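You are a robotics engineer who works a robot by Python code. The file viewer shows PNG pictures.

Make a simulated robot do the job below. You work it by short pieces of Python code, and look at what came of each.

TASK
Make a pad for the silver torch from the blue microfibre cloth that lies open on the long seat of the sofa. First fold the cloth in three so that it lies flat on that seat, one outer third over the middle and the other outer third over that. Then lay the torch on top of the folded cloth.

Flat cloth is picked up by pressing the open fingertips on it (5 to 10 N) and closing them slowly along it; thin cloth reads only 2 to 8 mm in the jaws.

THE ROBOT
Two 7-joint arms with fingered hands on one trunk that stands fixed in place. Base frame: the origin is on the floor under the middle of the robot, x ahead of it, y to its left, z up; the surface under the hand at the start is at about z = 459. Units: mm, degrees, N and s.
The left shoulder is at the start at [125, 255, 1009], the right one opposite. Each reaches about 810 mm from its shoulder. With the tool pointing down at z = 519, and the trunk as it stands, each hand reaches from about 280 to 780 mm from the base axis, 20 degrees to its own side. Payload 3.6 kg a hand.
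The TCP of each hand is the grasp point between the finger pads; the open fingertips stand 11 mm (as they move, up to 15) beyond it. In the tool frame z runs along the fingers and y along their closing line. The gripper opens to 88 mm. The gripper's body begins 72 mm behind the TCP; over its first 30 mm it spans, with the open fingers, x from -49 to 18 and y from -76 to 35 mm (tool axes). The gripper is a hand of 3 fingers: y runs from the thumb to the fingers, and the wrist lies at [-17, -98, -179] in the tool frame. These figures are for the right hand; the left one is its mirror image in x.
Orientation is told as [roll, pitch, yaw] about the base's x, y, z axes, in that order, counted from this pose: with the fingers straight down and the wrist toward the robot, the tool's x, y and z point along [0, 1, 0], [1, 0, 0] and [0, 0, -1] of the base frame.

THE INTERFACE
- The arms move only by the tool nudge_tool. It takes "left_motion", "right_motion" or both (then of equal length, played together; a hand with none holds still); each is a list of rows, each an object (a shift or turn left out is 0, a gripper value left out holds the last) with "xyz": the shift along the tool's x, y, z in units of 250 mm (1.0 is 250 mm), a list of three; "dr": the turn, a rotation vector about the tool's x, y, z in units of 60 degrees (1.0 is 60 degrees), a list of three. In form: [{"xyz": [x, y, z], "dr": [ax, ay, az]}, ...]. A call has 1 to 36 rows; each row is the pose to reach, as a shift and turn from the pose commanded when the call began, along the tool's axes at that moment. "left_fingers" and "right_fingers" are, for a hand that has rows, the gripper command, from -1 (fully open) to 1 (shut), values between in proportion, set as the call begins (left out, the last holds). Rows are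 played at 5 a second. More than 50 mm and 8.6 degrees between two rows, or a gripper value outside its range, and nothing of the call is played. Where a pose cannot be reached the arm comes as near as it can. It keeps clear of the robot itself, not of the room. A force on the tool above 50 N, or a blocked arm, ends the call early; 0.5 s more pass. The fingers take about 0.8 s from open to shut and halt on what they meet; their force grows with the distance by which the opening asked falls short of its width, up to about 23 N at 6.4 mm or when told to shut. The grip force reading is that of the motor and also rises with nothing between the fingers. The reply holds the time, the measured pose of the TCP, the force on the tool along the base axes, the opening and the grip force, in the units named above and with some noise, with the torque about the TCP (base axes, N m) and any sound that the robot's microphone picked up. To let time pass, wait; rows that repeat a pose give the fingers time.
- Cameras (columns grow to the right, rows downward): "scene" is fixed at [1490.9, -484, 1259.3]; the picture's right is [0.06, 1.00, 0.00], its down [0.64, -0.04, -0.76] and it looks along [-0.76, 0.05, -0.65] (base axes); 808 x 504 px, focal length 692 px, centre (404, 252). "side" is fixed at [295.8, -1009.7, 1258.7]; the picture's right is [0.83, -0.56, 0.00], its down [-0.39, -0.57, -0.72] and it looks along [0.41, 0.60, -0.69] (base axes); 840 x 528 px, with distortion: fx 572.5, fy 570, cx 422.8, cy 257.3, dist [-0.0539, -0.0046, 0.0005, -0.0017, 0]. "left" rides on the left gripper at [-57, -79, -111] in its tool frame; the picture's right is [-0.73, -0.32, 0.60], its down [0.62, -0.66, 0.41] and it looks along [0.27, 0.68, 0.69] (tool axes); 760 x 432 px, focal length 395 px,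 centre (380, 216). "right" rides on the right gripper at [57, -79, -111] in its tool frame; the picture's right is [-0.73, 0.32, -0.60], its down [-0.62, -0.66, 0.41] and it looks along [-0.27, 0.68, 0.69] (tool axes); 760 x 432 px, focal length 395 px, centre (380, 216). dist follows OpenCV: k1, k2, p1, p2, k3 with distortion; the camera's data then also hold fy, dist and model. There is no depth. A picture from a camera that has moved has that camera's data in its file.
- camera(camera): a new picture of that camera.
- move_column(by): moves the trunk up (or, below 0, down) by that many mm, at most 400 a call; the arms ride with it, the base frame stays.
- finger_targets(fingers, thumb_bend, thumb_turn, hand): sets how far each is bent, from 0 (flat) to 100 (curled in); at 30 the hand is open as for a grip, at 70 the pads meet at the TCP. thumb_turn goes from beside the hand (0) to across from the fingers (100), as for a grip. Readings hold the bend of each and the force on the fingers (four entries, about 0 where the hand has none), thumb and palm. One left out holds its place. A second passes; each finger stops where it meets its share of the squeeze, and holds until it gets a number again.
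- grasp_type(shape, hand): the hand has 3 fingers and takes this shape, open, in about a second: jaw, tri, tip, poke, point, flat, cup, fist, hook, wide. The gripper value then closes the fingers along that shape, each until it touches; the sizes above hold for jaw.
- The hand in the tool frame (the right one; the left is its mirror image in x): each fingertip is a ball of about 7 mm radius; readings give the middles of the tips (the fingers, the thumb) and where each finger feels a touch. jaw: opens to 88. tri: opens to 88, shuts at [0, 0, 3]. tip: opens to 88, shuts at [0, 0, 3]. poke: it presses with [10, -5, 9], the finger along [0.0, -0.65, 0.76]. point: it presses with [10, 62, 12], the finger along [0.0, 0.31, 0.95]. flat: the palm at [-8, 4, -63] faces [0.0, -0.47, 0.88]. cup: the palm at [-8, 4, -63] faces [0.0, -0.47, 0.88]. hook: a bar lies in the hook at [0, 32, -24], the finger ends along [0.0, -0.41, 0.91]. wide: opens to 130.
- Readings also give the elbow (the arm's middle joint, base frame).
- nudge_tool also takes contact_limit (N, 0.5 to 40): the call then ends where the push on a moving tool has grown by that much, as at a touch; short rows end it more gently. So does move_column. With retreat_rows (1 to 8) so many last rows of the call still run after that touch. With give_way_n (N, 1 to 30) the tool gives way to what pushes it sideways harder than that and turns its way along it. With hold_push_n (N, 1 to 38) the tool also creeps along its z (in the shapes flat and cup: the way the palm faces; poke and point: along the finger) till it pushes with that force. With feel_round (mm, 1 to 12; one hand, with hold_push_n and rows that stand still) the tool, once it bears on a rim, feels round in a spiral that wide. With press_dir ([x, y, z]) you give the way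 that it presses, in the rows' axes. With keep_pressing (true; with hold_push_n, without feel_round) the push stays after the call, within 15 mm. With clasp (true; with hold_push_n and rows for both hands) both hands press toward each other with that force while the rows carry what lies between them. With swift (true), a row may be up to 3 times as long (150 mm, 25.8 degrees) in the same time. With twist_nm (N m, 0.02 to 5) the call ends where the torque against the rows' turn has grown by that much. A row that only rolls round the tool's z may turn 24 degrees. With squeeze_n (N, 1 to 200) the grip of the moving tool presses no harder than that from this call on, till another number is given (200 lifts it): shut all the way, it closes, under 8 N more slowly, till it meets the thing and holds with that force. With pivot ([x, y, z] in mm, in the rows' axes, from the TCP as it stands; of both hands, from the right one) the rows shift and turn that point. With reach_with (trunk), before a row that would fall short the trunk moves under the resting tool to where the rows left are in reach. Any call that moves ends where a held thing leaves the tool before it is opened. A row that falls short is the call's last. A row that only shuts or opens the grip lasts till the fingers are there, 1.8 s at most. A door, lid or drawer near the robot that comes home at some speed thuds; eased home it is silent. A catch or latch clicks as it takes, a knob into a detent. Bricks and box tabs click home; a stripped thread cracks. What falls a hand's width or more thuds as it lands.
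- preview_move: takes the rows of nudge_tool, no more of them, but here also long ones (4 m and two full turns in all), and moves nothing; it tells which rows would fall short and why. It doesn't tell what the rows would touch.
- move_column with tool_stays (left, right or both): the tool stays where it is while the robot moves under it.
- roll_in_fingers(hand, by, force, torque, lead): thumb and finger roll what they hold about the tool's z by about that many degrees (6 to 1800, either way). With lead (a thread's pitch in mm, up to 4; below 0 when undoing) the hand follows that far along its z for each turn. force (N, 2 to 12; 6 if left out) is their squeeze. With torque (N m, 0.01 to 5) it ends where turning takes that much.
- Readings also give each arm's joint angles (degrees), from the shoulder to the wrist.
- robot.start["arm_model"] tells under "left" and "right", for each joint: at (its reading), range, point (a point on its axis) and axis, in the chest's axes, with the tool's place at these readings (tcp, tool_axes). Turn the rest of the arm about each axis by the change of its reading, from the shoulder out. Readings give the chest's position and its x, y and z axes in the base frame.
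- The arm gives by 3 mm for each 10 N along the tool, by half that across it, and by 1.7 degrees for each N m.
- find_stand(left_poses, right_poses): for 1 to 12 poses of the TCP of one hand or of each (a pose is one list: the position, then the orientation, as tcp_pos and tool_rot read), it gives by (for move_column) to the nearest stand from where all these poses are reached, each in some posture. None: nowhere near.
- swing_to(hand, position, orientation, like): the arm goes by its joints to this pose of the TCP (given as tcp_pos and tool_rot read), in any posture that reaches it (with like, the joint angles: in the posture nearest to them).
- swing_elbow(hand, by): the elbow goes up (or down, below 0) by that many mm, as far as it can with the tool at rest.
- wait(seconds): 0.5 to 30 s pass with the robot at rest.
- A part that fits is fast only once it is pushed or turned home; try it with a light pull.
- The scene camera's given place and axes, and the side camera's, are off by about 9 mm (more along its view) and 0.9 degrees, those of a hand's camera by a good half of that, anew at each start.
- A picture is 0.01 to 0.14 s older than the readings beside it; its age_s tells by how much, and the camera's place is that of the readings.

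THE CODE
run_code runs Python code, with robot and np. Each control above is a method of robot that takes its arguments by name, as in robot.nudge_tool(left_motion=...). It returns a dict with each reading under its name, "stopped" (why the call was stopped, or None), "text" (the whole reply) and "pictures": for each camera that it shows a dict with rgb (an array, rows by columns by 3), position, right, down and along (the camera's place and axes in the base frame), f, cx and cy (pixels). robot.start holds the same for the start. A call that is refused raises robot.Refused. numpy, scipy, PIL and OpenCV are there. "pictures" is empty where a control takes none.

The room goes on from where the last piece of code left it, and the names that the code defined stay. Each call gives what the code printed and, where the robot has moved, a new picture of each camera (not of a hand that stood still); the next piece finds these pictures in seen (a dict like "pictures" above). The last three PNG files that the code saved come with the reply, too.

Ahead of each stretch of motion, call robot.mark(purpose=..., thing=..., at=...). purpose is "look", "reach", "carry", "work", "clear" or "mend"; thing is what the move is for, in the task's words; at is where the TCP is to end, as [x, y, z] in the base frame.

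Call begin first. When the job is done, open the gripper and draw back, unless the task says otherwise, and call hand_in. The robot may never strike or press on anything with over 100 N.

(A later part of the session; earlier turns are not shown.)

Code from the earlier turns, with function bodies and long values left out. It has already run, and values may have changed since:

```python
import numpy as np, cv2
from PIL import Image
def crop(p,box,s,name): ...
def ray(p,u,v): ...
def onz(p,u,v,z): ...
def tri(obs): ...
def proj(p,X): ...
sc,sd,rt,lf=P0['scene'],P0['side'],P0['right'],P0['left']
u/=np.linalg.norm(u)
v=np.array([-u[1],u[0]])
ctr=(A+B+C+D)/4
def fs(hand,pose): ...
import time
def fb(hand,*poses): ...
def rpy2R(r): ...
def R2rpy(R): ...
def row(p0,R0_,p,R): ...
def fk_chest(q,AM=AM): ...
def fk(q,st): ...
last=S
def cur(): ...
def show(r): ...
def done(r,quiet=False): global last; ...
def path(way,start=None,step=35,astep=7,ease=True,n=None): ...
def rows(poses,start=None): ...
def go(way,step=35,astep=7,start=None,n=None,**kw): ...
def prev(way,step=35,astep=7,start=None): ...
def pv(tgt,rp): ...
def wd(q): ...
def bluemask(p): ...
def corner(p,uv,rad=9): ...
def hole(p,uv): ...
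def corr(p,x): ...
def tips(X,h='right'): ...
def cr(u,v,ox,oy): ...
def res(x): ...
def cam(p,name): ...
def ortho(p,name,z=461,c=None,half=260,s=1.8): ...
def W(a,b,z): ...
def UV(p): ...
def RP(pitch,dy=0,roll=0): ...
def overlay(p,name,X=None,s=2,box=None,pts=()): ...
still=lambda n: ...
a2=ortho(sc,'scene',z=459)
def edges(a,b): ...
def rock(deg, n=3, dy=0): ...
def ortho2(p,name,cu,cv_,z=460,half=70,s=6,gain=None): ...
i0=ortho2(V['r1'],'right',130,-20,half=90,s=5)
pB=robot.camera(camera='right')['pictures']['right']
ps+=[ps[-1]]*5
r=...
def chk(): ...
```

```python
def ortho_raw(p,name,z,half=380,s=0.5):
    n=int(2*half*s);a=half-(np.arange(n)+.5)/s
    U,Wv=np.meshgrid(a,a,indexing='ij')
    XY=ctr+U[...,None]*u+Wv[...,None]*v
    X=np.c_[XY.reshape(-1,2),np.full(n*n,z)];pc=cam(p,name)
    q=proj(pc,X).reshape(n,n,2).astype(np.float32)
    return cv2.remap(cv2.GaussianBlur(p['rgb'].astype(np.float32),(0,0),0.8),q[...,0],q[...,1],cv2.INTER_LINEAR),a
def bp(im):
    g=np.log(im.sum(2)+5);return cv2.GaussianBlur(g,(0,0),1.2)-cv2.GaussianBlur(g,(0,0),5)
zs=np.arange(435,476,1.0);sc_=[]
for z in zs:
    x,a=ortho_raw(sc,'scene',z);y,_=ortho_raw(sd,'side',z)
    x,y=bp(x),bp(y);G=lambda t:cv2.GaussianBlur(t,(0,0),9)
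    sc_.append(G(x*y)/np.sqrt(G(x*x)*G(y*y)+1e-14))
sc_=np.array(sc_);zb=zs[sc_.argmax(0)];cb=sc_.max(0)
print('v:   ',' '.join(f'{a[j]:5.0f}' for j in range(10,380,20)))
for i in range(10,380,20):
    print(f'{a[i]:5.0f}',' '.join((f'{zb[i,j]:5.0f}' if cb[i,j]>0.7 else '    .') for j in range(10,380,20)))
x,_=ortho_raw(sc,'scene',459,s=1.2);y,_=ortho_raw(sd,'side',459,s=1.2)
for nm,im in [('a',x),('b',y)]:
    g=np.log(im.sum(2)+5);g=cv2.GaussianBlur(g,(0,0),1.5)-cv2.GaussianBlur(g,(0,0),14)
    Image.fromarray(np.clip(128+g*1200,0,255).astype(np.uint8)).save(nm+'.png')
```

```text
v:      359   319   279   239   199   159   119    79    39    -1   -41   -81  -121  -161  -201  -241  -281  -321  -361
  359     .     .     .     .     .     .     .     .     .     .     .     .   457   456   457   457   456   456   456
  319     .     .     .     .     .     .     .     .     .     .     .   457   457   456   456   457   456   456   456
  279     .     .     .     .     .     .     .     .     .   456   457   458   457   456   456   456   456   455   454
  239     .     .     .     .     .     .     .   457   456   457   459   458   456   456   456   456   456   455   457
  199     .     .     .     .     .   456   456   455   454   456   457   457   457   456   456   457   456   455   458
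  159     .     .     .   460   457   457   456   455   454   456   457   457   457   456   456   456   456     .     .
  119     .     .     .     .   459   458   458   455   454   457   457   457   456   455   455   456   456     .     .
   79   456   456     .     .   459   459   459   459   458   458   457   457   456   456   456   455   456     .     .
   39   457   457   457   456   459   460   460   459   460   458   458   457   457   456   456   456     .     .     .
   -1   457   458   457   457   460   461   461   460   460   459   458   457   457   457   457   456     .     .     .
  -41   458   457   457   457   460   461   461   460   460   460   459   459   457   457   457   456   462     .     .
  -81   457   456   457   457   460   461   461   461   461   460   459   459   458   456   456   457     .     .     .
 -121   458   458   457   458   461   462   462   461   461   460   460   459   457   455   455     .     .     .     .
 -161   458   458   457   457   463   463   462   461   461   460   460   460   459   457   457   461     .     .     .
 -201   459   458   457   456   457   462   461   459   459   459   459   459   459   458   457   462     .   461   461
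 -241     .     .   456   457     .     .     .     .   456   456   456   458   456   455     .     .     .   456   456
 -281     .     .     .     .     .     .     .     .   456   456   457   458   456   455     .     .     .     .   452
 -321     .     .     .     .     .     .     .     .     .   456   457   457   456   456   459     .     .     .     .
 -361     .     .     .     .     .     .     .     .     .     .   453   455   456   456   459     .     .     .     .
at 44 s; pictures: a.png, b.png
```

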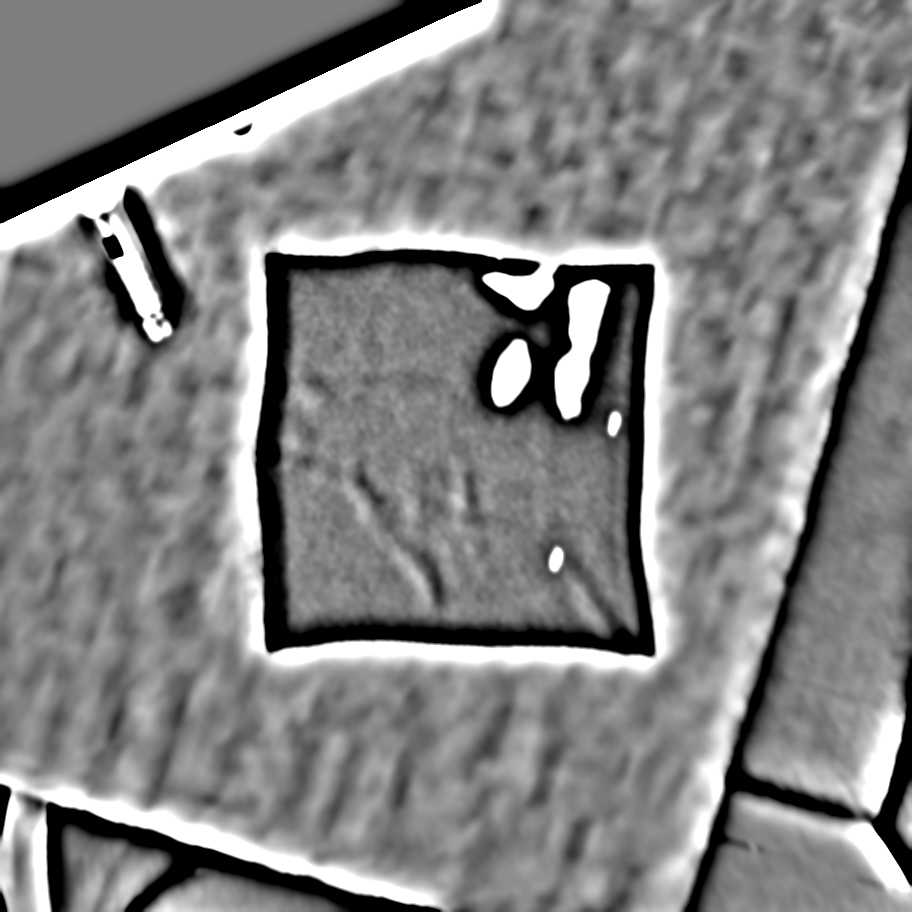

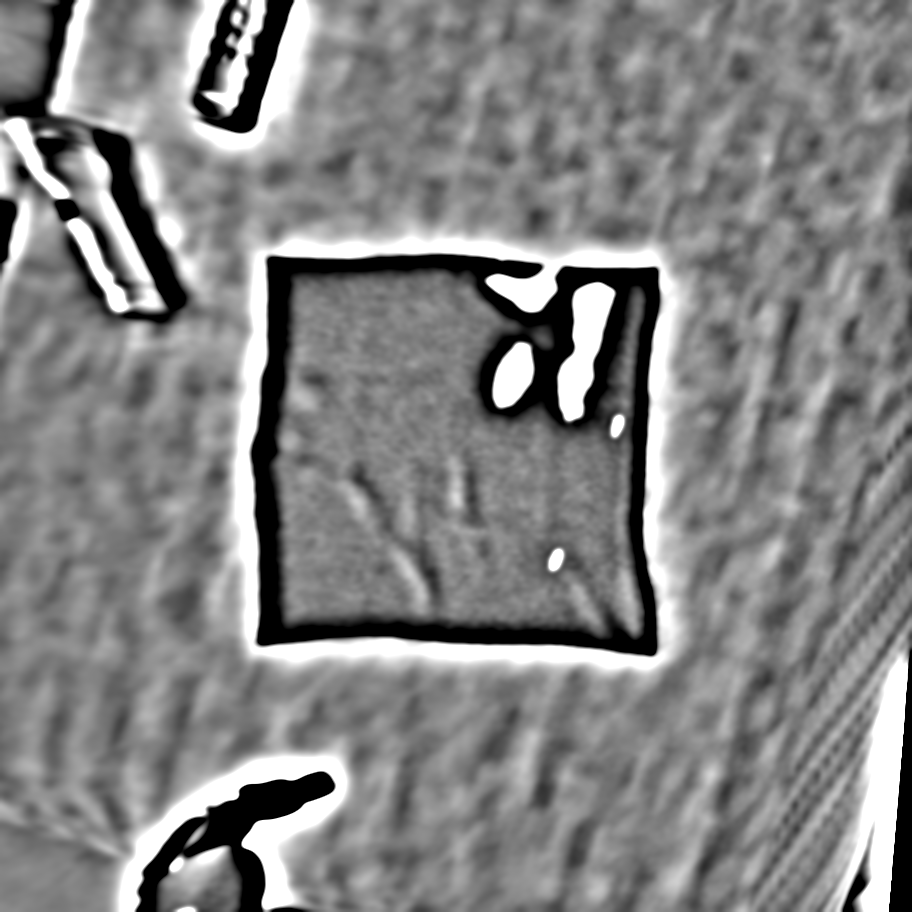

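```python
robot.mark(purpose='reach',thing='near edge of the blue microfibre cloth',at=list(W(-103,15,474)))
way=[(W(75,10,490),RP(-0.5)),(W(-10,12,505),RP(-0.5)),(W(-103,15,487),RP(-0.5))]
prev(way+[(W(-103,15,468),RP(-0.5))])
r=go(way,step=35,right_fingers=-0.05)
print(r['right_elbow'])
r=go([(W(-103,15,469),RP(-0.5))],n=8,contact_limit=1.5)
print(UV(tips(last)),r.get('right_touch'),r['right_elbow'])
pB=robot.camera(camera='right')['pictures']['right']
overlay(pB,'right',s=3,box=(200,130,520,432)).save('a.png')
```

```text
every row is in reach
right fingertips at the last pose, as now bent (base frame): [[663.0, -394.0, 469.0], [653.0, -412.0, 469.0], [550.0, -344.0, 472.0]]
t 45.3 stop stopped in row 3 (right hand): the held thing left the tool; the commanded pose is now the measured one pos [761.7, -464.7, 480.2] rot [-0.1, -0.2, -28.6] F [0.6, -0.6, -0.5] M [-0.02, 0.03, 0.01] w 72.7 gf 8.4
   bend [38.0, 36.0, 98.0] ff [0.0, 0.0, 0.0, 0.0, 0.0, 0.1] tips [[10.3, 42.6, 3.2], [-10.1, 43.0, 3.2], [0.1, -45.9, 1.7]] q [61.7, 27.0, -6.0, 68.2, 10.8, -67.0, 25.5]
[381.4, -392.9, 632.7]
t 50.1 stop stopped in row 5 (right hand): the force on the tool changed by as much as was asked; the commanded pose now lies on the row's line, as far along as the tool got pos [677.0, -415.7, 471.8] rot [-0.1, -0.1, -28.6] F [-0.1, 1.6, 0.4] M [0.03, 0.05, -0.02] w 69.7 gf 0.0
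   bend [39.0, 38.0, 99.0] ff [0.1, 0.0, 0.1, 0.0, 0.0, 0.1] tips [[9.9, 42.5, 3.6], [-9.3, 41.8, 4.5], [0.6, -42.8, 2.5]] q [42.7, 27.1, -2.9, 96.1, 8.0, -77.1, 33.2]
[[ 21.   20.1 468.3]
 [ 20.3   0.9 467.4]
 [-64.3  11.  469.2]] None [295.7, -396.6, 587.5]
at 50 s; pictures: scene, right, side, a.png
```

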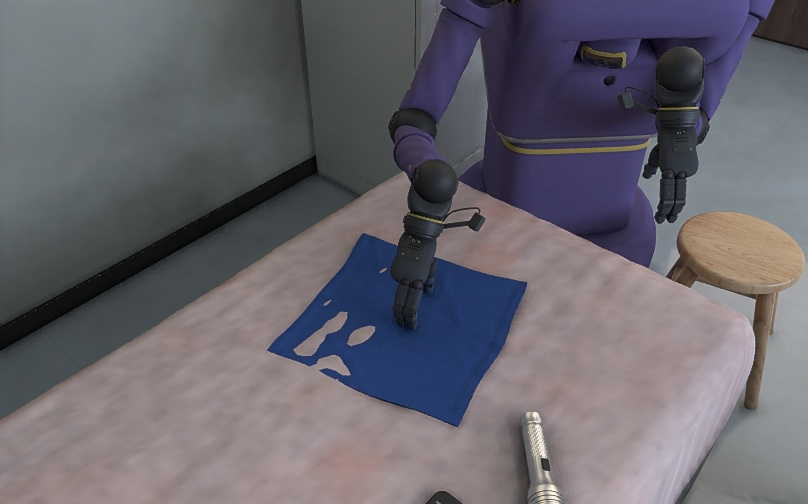

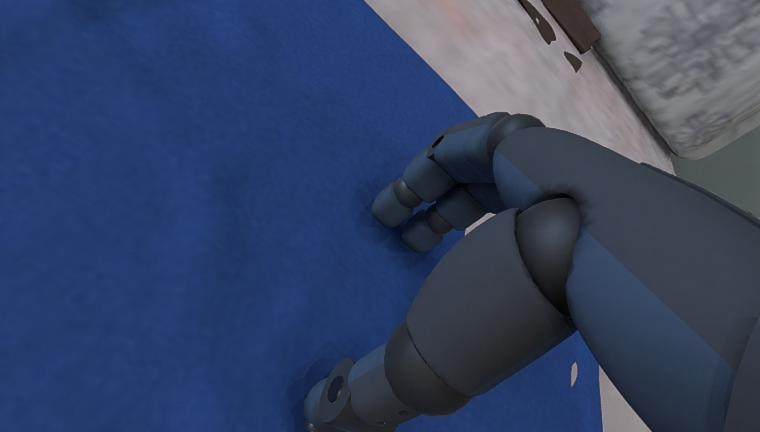

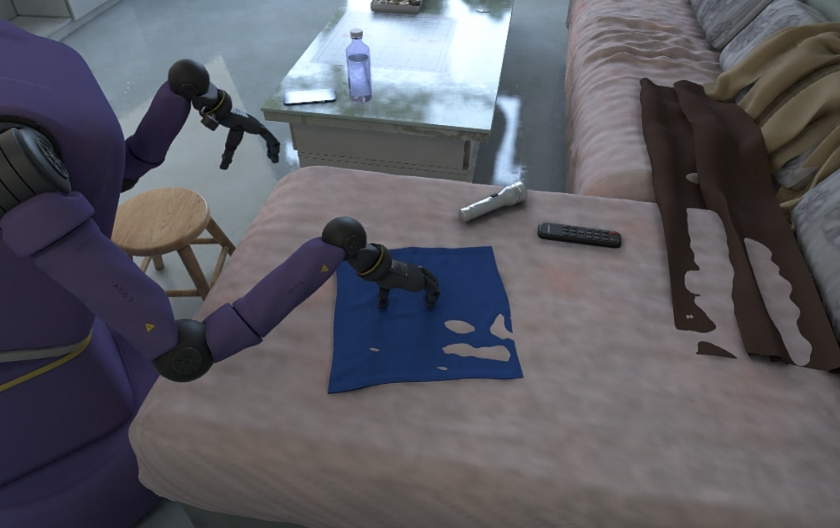

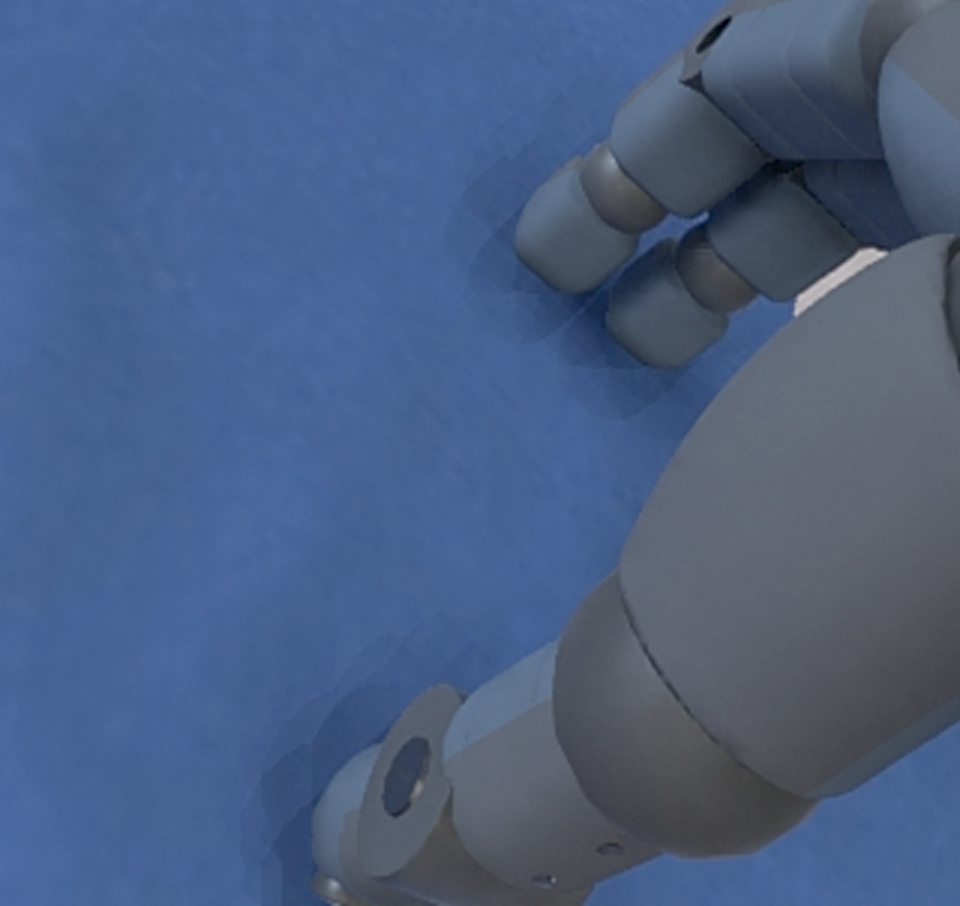

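```python
def avg(name,n=4): return np.mean([robot.camera(camera=name)['pictures'][name]['rgb'].astype(float) for _ in range(n)],0)
out=[]
for name,p,box in [('scene',sc,(255,220,540,440)),('side',sd,(320,235,535,400))]:
    now=avg(name);st=p['rgb'].astype(float)
    x0,y0,x1,y1=box
    now=now[y0:y1,x0:x1];st=st[y0:y1,x0:x1]
    k=np.median(st/np.maximum(now,1),axis=(0,1));d=(now*k-st)[...,0]
    Image.fromarray(np.clip(128+d*6,0,255).astype(np.uint8)).resize(((x1-x0)*4,(y1-y0)*4),Image.NEAREST).save(name+'_d.png')
```

```text
at 50 s; pictures: scene_d.png, side_d.png
```

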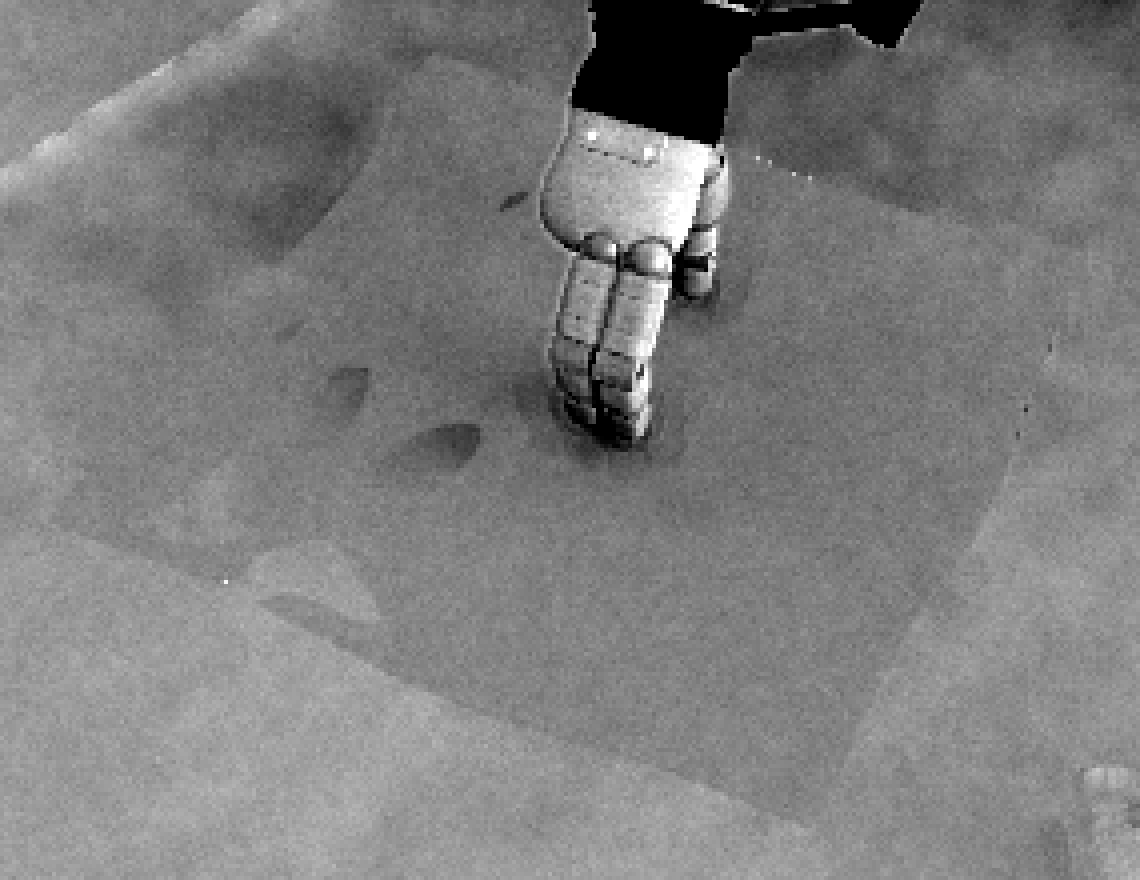

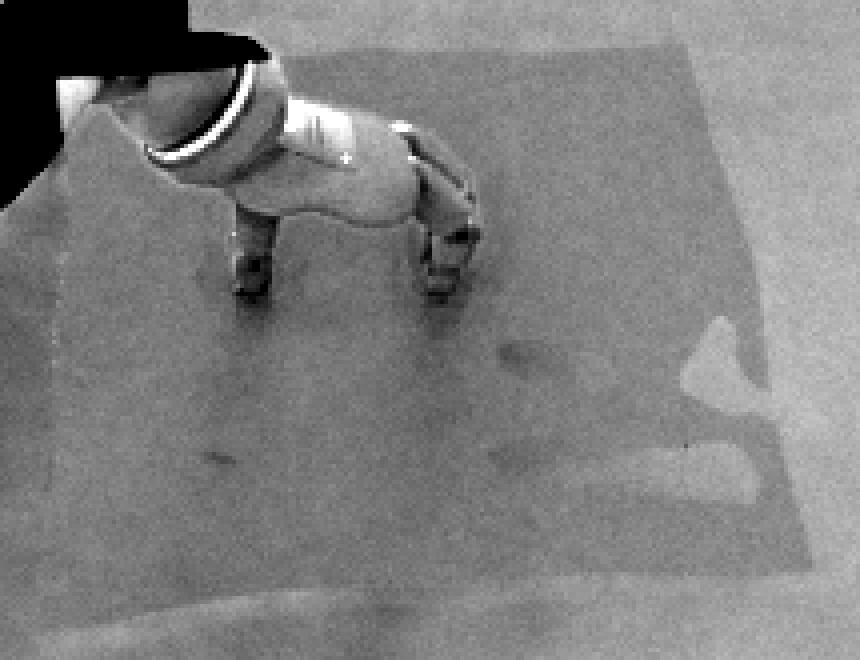

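```python
def must(r):
    if r['stopped']: raise SystemExit('stopped: '+r['stopped'])
    return r
try:
    must(go([(W(-28,11,488),RP(-0.5)),(W(-90,14,490),RP(-0.5)),(W(-102,15,479),RP(-0.5))],step=25))
    print(last['right_elbow'])
    ps=path([(W(-103,15,472),RP(-0.5))],n=2);ps+=[ps[-1]]*4
    r=done(robot.nudge_tool(right_motion=rows(ps),hold_push_n=8))
    print(UV(tips(last)),r.get('right_touch'))
    r=done(robot.nudge_tool(right_motion=still(4),right_fingers=0.15,hold_push_n=8))
    print(UV(tips(last)),r.get('right_touch'))
except SystemExit as e: print(e)
def chk():
    pS=robot.camera(camera='scene')['pictures']['scene'];pD=robot.camera(camera='side')['pictures']['side']
    Image.fromarray(edges(a,ortho(pD,'side',z=459))).save('a.png')
    Image.fromarray(edges(a2,ortho(pS,'scene',z=459))).save('b.png')
a=ortho(sd,'side',z=459)
chk()
```

```text
t 51.7 stop None pos [610.5, -370.8, 479.3] rot [0.1, -0.6, -28.7] F [0.5, -0.6, 0.9] M [0.0, 0.0, 0.02] w 68.9 gf 0.0
   bend [39.0, 39.0, 99.0] ff [0.1, 0.0, 0.1, 0.0, 0.0, 0.0] tips [[9.9, 42.5, 3.6], [-9.3, 41.8, 4.5], [-0.3, -42.8, 2.9]] q [30.9, 25.5, -2.3, 114.9, 3.8, -84.5, 38.2]
[243.5, -386.6, 567.6]
t 53.1 stop None pos [609.2, -371.1, 471.9] rot [-0.1, -0.4, -28.2] F [1.4, 1.0, 8.3] M [0.17, 0.21, -0.06] w 68.2 gf 0.1
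   bend [39.0, 40.0, 98.0] ff [0.0, 0.1, 0.0, 0.0, 0.0, 0.0] tips [[9.9, 42.5, 3.6], [-9.3, 41.8, 4.5], [0.6, -42.1, 1.9]] q [30.1, 25.5, -2.3, 113.7, 3.9, -82.6, 37.9]
[[ -59.9   27.2  468.6]
 [ -60.5    8.   467.7]
 [-144.5   17.5  469.7]] None
t 54.4 stop None pos [607.7, -372.9, 469.5] rot [-0.2, -0.4, -28.1] F [-2.1, 0.6, 6.7] M [0.06, 0.11, -0.04] w 29.2 gf 4.5
   bend [60.0, 58.0, 100.0] ff [0.0, 0.1, 0.0, 0.1, 0.0, 0.0] tips [[9.8, 19.8, 2.1], [-9.7, 19.8, 2.0], [-0.2, -17.8, 0.7]] q [29.9, 25.5, -2.4, 113.8, 3.8, -82.6, 37.8]
[[ -83.1   24.8  467.5]
 [ -83.     5.3  467.7]
 [-120.6   14.5  468.7]] None
at 55 s; pictures: scene, right, side, a.png, b.png
```

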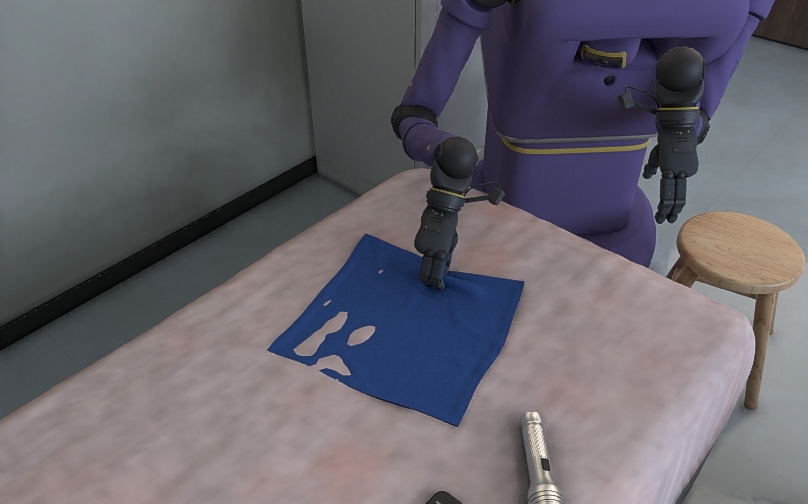

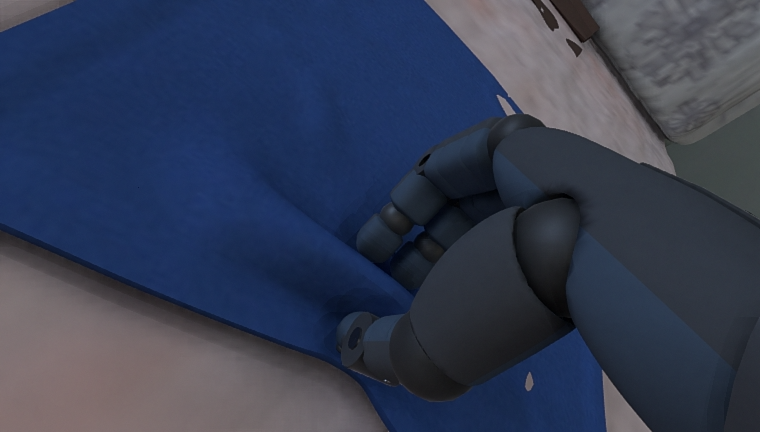

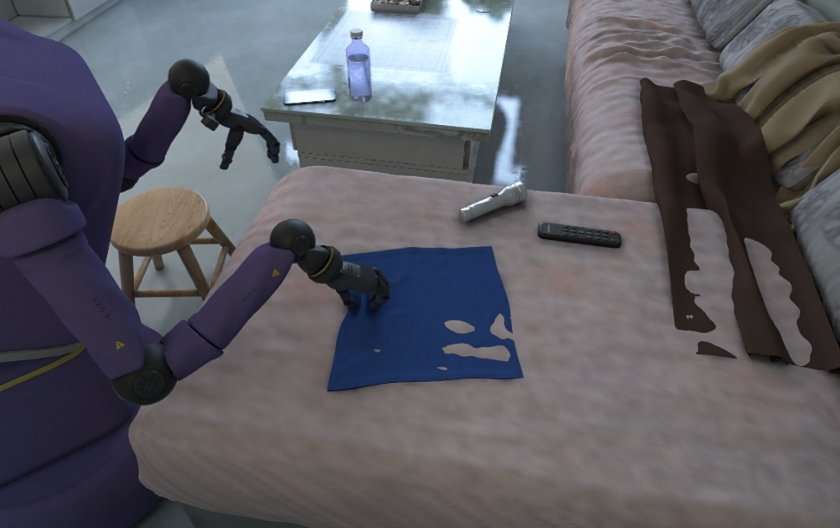

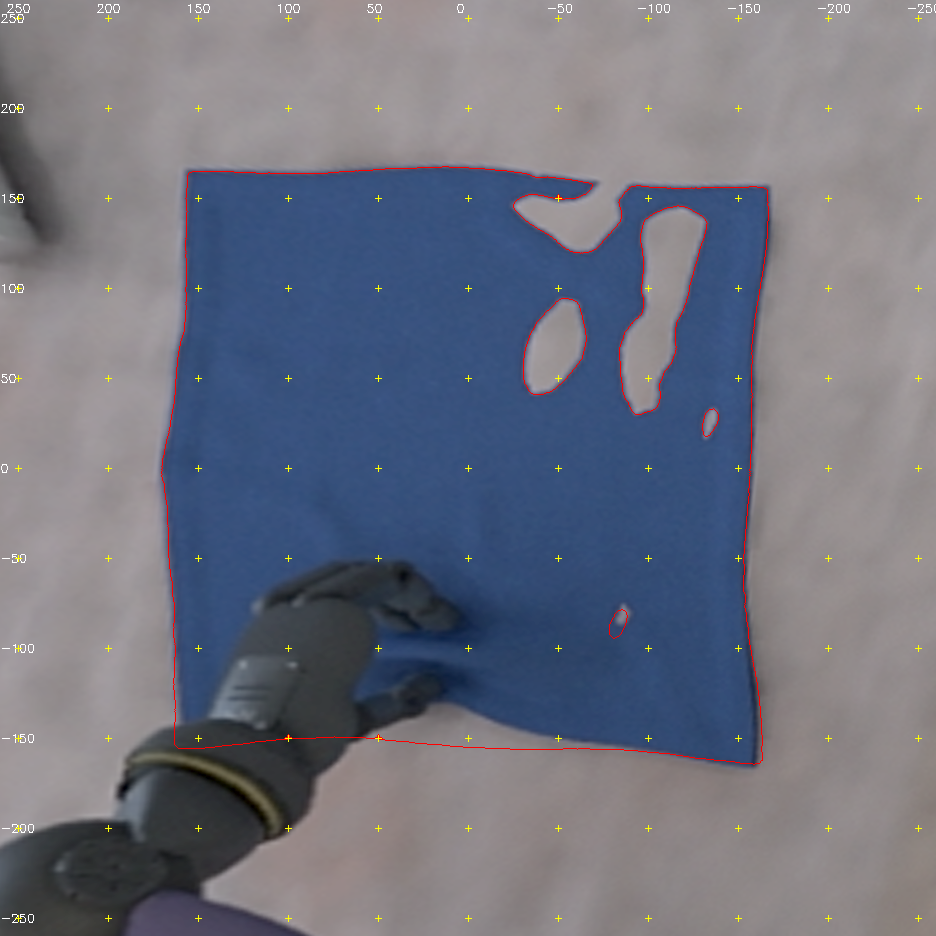

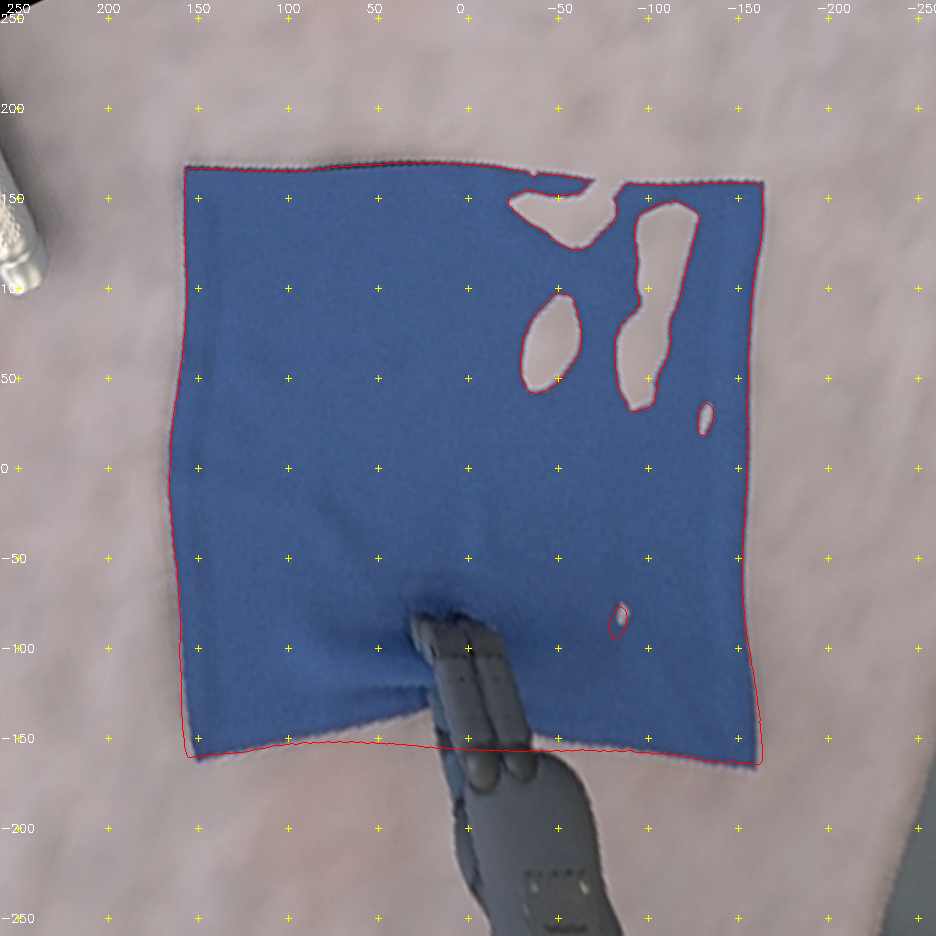

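```python
import os, shutil
print(os.cpu_count())
im=seen['right']['rgb'];Image.fromarray((255*(im/255.)**0.55).astype(np.uint8)).resize((1520,864),Image.BICUBIC).save('a.png')
```

```text
2
at 55 s; pictures: a.png
```

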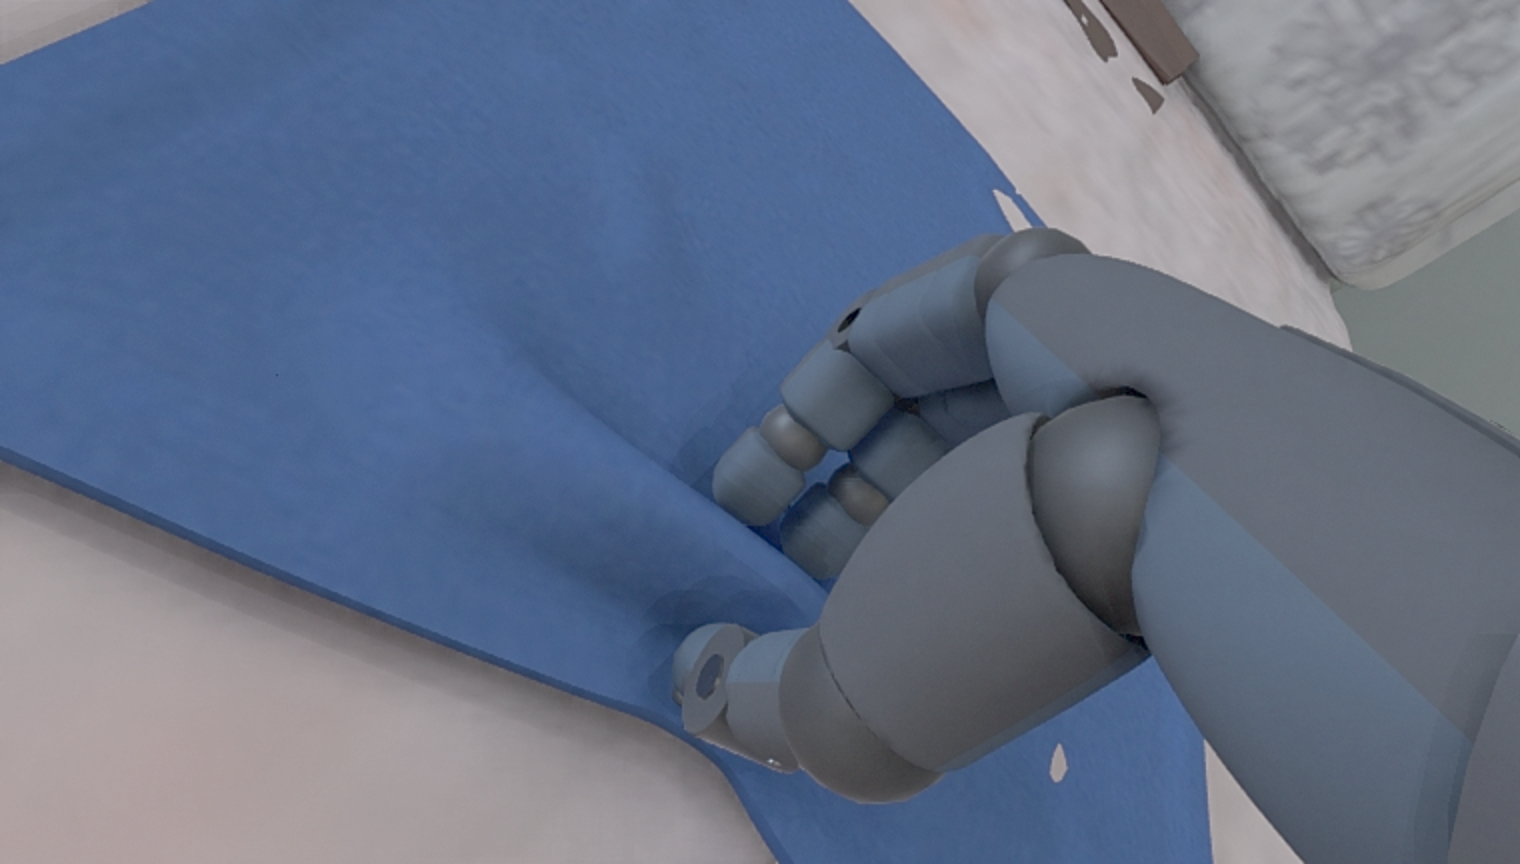

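```python
class Cloth:
    def __init__(s,n=17,L=320.,Lb=15.,shear=1.0,mu=0.6,dt=0.002,it=3):
        s.n=n;s.h=L/(n-1);g=np.linspace(-L/2,L/2,n);U,Vv=np.meshgrid(g,g,indexing='ij')
        s.m=np.stack([U,Vv],-1);s.x=np.stack([U,Vv,0*U],-1);s.v=0*s.x;s.kb=9810*Lb**3/s.h**4;s.shear=shear;s.mu=mu;s.dt=dt;s.it=it
        idx=np.arange(n*n).reshape(n,n);G=[]
        for o in (0,1):
            G.append((idx[o:-1:2,:].ravel(),idx[o+1::2,:].ravel(),s.h,1.));G.append((idx[:,o:-1:2].ravel(),idx[:,o+1::2].ravel(),s.h,1.))
        for o in (0,1):
            G.append((idx[o:-1:2,:-1].ravel(),idx[o+1::2,1:].ravel(),s.h*2**.5,shear));G.append((idx[o:-1:2,1:].ravel(),idx[o+1::2,:-1].ravel(),s.h*2**.5,shear))
        s.G=G;s.idx=idx
    def step(s,pins=None):
        x=s.x;a=np.zeros_like(x);a[...,2]=-9810
        c=x[:-2]-2*x[1:-1]+x[2:];a[:-2]-=s.kb*c;a[1:-1]+=2*s.kb*c;a[2:]-=s.kb*c
        c=x[:,:-2]-2*x[:,1:-1]+x[:,2:];a[:,:-2]-=s.kb*c;a[:,1:-1]+=2*s.kb*c;a[:,2:]-=s.kb*c
        s.v=(s.v+a*s.dt)*(1-6*s.dt);x0=x.reshape(-1,3);p=(x+s.v*s.dt).reshape(-1,3);w=np.ones(len(p))
        if pins:
            for i,t in pins.items(): p[i]=t;w[i]=0
        lam=np.zeros(len(p));ft=np.zeros((len(p),2))
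        for k in range(s.it):
            for gi,(i,j,l,st) in enumerate(s.G):
                d=p[j]-p[i];nn=np.sqrt((d*d).sum(1))+1e-9;e=nn-l
                if gi>=4: e=np.where(e<0,e*0.02,e)*st
                c=(e/nn/(w[i]+w[j]+1e-9))[:,None]*d;p[i]+=w[i,None]*c;p[j]-=w[j,None]*c
            nl=np.maximum(lam-p[:,2],0)*w;p[:,2]+=nl-lam;lam=nl
            nf=ft-(p[:,:2]-x0[:,:2]);m=np.sqrt((nf*nf).sum(1))+1e-12;nf*=np.minimum(1,s.mu*lam/m)[:,None];p[:,:2]+=nf-ft;ft=nf
        s.v=((p-x0)/s.dt).reshape(x.shape);s.x=p.reshape(x.shape)
    def carry(s,ij,pts,speed=200,hold=0.2,extra=None):
        i=s.idx[ij];P=np.array([s.x[ij]]+list(pts),float);t=np.r_[0,np.cumsum(np.linalg.norm(np.diff(P,axis=0),axis=1))]/speed
        for tt in np.arange(0,t[-1]+hold,s.dt):
            pins={i:np.array([np.interp(tt,t,P[:,k]) for k in range(3)])}
            if extra: pins.update(extra)
            s.step(pins)
    def rest(s,T=0.5):
        for _ in range(int(T/s.dt)): s.step()
    def draw(s,S=1.1,half=210):
        im=np.full((int(2*half*S),int(2*half*S),3),200,np.uint8);q=[]
        px=lambda P:np.stack([(half-P[...,1])*S,(half-P[...,0])*S],-1)
        for i in range(s.n-1):
            for j in range(s.n-1):
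                for T in ([(i,j),(i+1,j),(i+1,j+1)],[(i,j),(i+1,j+1),(i,j+1)]):
                    P=np.array([s.x[t] for t in T]);nz=np.cross(P[1]-P[0],P[2]-P[0]);nz=nz[2]/np.linalg.norm(nz)
                    q.append((P[:,2].mean()+(2.5 if i<s.n/3 else 0)+(1 if nz<0 else 0),P,nz))
        for z,P,nz in sorted(q,key=lambda t:t[0]):
            k=0.4+0.6*abs(nz);col=(60*k,100*k,220*k) if nz>0 else (240*k,150*k,60*k)
            cv2.fillPoly(im,[np.round(px(P)).astype(np.int32)],col);cv2.polylines(im,[np.round(px(P)).astype(np.int32)],True,tuple(0.85*c for c in col))
        cv2.polylines(im,[np.round(px(s.x[0])).astype(np.int32)],False,(255,0,0),2)
        cv2.rectangle(im,tuple(px(np.array([53,160.])).astype(int)),tuple(px(np.array([-53,-160.])).astype(int)),(0,0,0),1)
        return im
def arc(p,q,h,n=10):
    p=np.array(p,float);q=np.array(q,float);t=np.linspace(0,np.pi,n+1)[1:]
    return [p+(q-p)*(1-np.cos(a))/2+np.array([0,0,h*np.sin(a)]) for a in t]
t=time.time();ims=[]
for sh in [1.0,0.02]:
    r1=[]
    c=Cloth(shear=sh);c.x[...,2]+=np.random.rand(17,17)*0.3;c.carry((0,8),[(-136,0,1)]);print(c.x[0,0],c.x[0,-1])
    c.carry((0,8),arc(c.x[0,8],(50,0,8),85));c.rest();r1.append(c.draw())
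    c=Cloth(shear=sh);c.carry((0,16),arc(c.x[0,16],(50,160,8),85));c.rest();r1.append(c.draw())
    c.carry((0,0),arc(c.x[0,0],(50,-160,8),70));c.rest();r1.append(c.draw())
    ims.append(np.hstack(r1))
Image.fromarray(np.vstack(ims)).save('a.png');print(time.time()-t)
```

```text
[-157.4 -156.4   -0. ] [-157.3  157.    -0. ]
[-159.5 -155.1    0. ] [-159.7  155.7    0. ]
22.049744367599487
at 55 s; pictures: a.png
```

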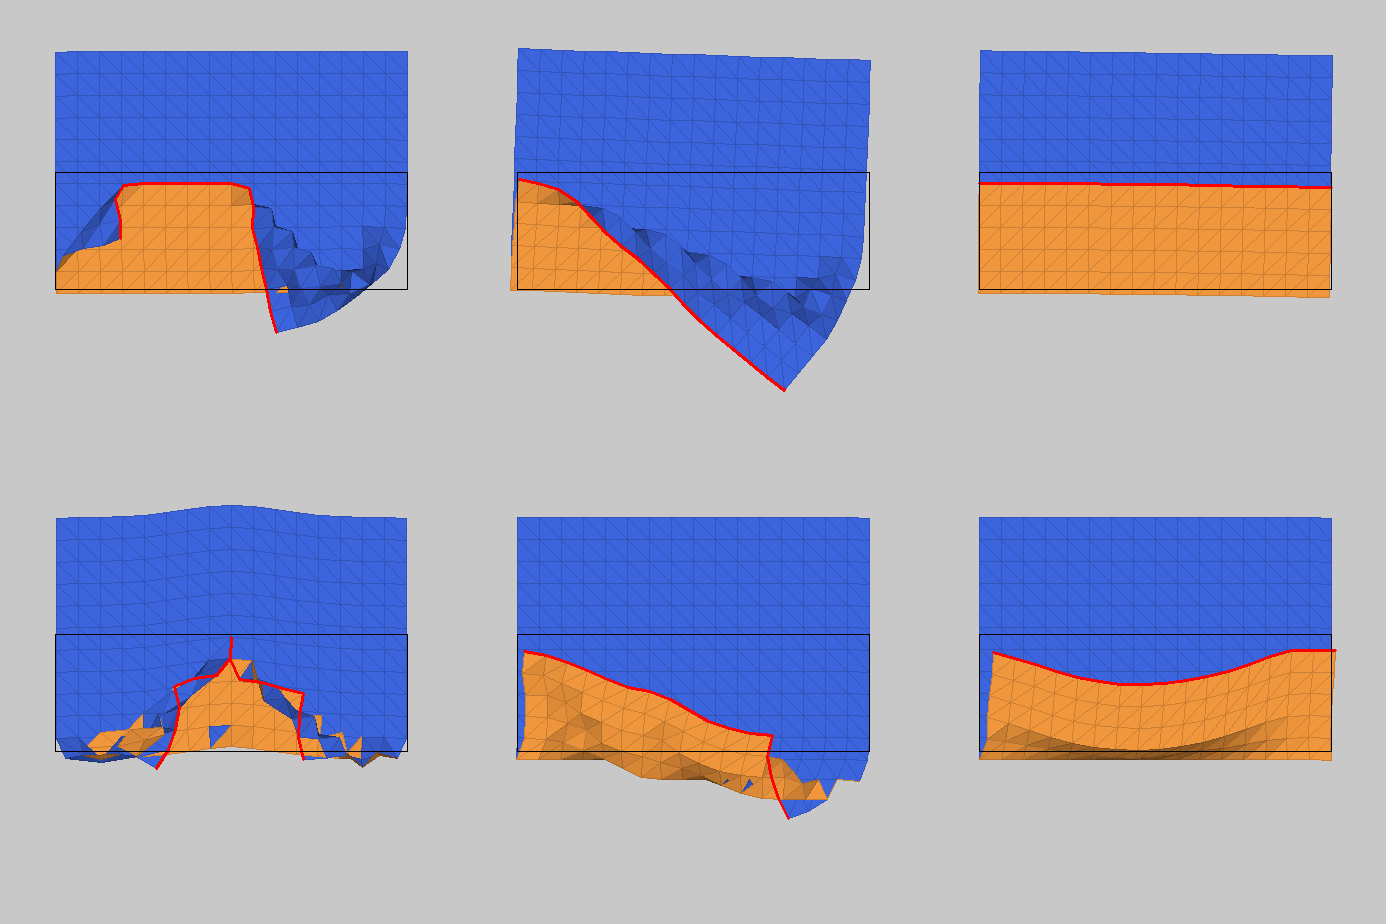

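```python
robot.mark(purpose='mend',thing='smooth the ridge out of the cloth',at=list(W(-103,15,490)))
p,R=cur()
ps=[(p,R),(p,R),(p+[0,0,1],R),(p+[0,0,10],R),(p+[0,0,22],R)]
r=done(robot.nudge_tool(right_motion=rows(ps),right_fingers=-0.05))
robot.mark(purpose='reach',thing='near left corner of the cloth',at=list(W(-130,143,473)))
way=[(W(-112,70,505),RP(0)),(W(-130,143,488),RP(0.5))]
prev(way+[(W(-130,143,468),RP(0.5))])
r=go(way,step=30,right_fingers=0.49)
print(UV(tips(last)),last['right_elbow'])
chk()
pB=robot.camera(camera='right')['pictures']['right']
Image.fromarray(ortho2(pB,'right',-120,140,z=462,half=80,s=5)).save('c.png')
```

```text
t 57.5 stop None pos [607.1, -372.4, 490.1] rot [-0.2, -0.7, -28.0] F [0.2, 0.2, 0.2] M [-0.01, 0.03, -0.02] w 68.3 gf 0.0
   bend [40.0, 39.0, 99.0] ff [0.0, 0.1, 0.0, 0.0, 0.0, 0.0] tips [[10.1, 40.6, 4.4], [-9.7, 40.6, 4.0], [0.5, -42.1, 3.9]] q [30.9, 26.1, -1.6, 116.6, 4.6, -86.0, 37.3]
every row is in reach
right fingertips at the last pose, as now bent (base frame): [[687.0, -259.0, 464.0], [678.0, -277.0, 464.0], [610.0, -228.0, 465.0]]
t 59.7 stop None pos [649.1, -247.9, 490.3] rot [0.1, 0.5, -28.8] F [-0.1, 0.3, 0.4] M [0.0, -0.01, 0.02] w 32.0 gf 0.0
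   bend [55.0, 55.0, 100.0] ff [0.1, 0.0, 0.0, 0.0, 0.0, 0.0] tips [[9.8, 23.7, 4.6], [-9.6, 24.0, 4.3], [0.1, -24.5, 1.7]] q [43.0, 12.4, -17.5, 109.1, -9.9, -93.3, 44.0]
[[-102.4  154.1  485.5]
 [-102.2  134.7  485.8]
 [-150.6  144.7  488.8]] [305.4, -313.2, 559.7]
at 60 s; pictures: scene, right, side, a.png, b.png, c.png
```

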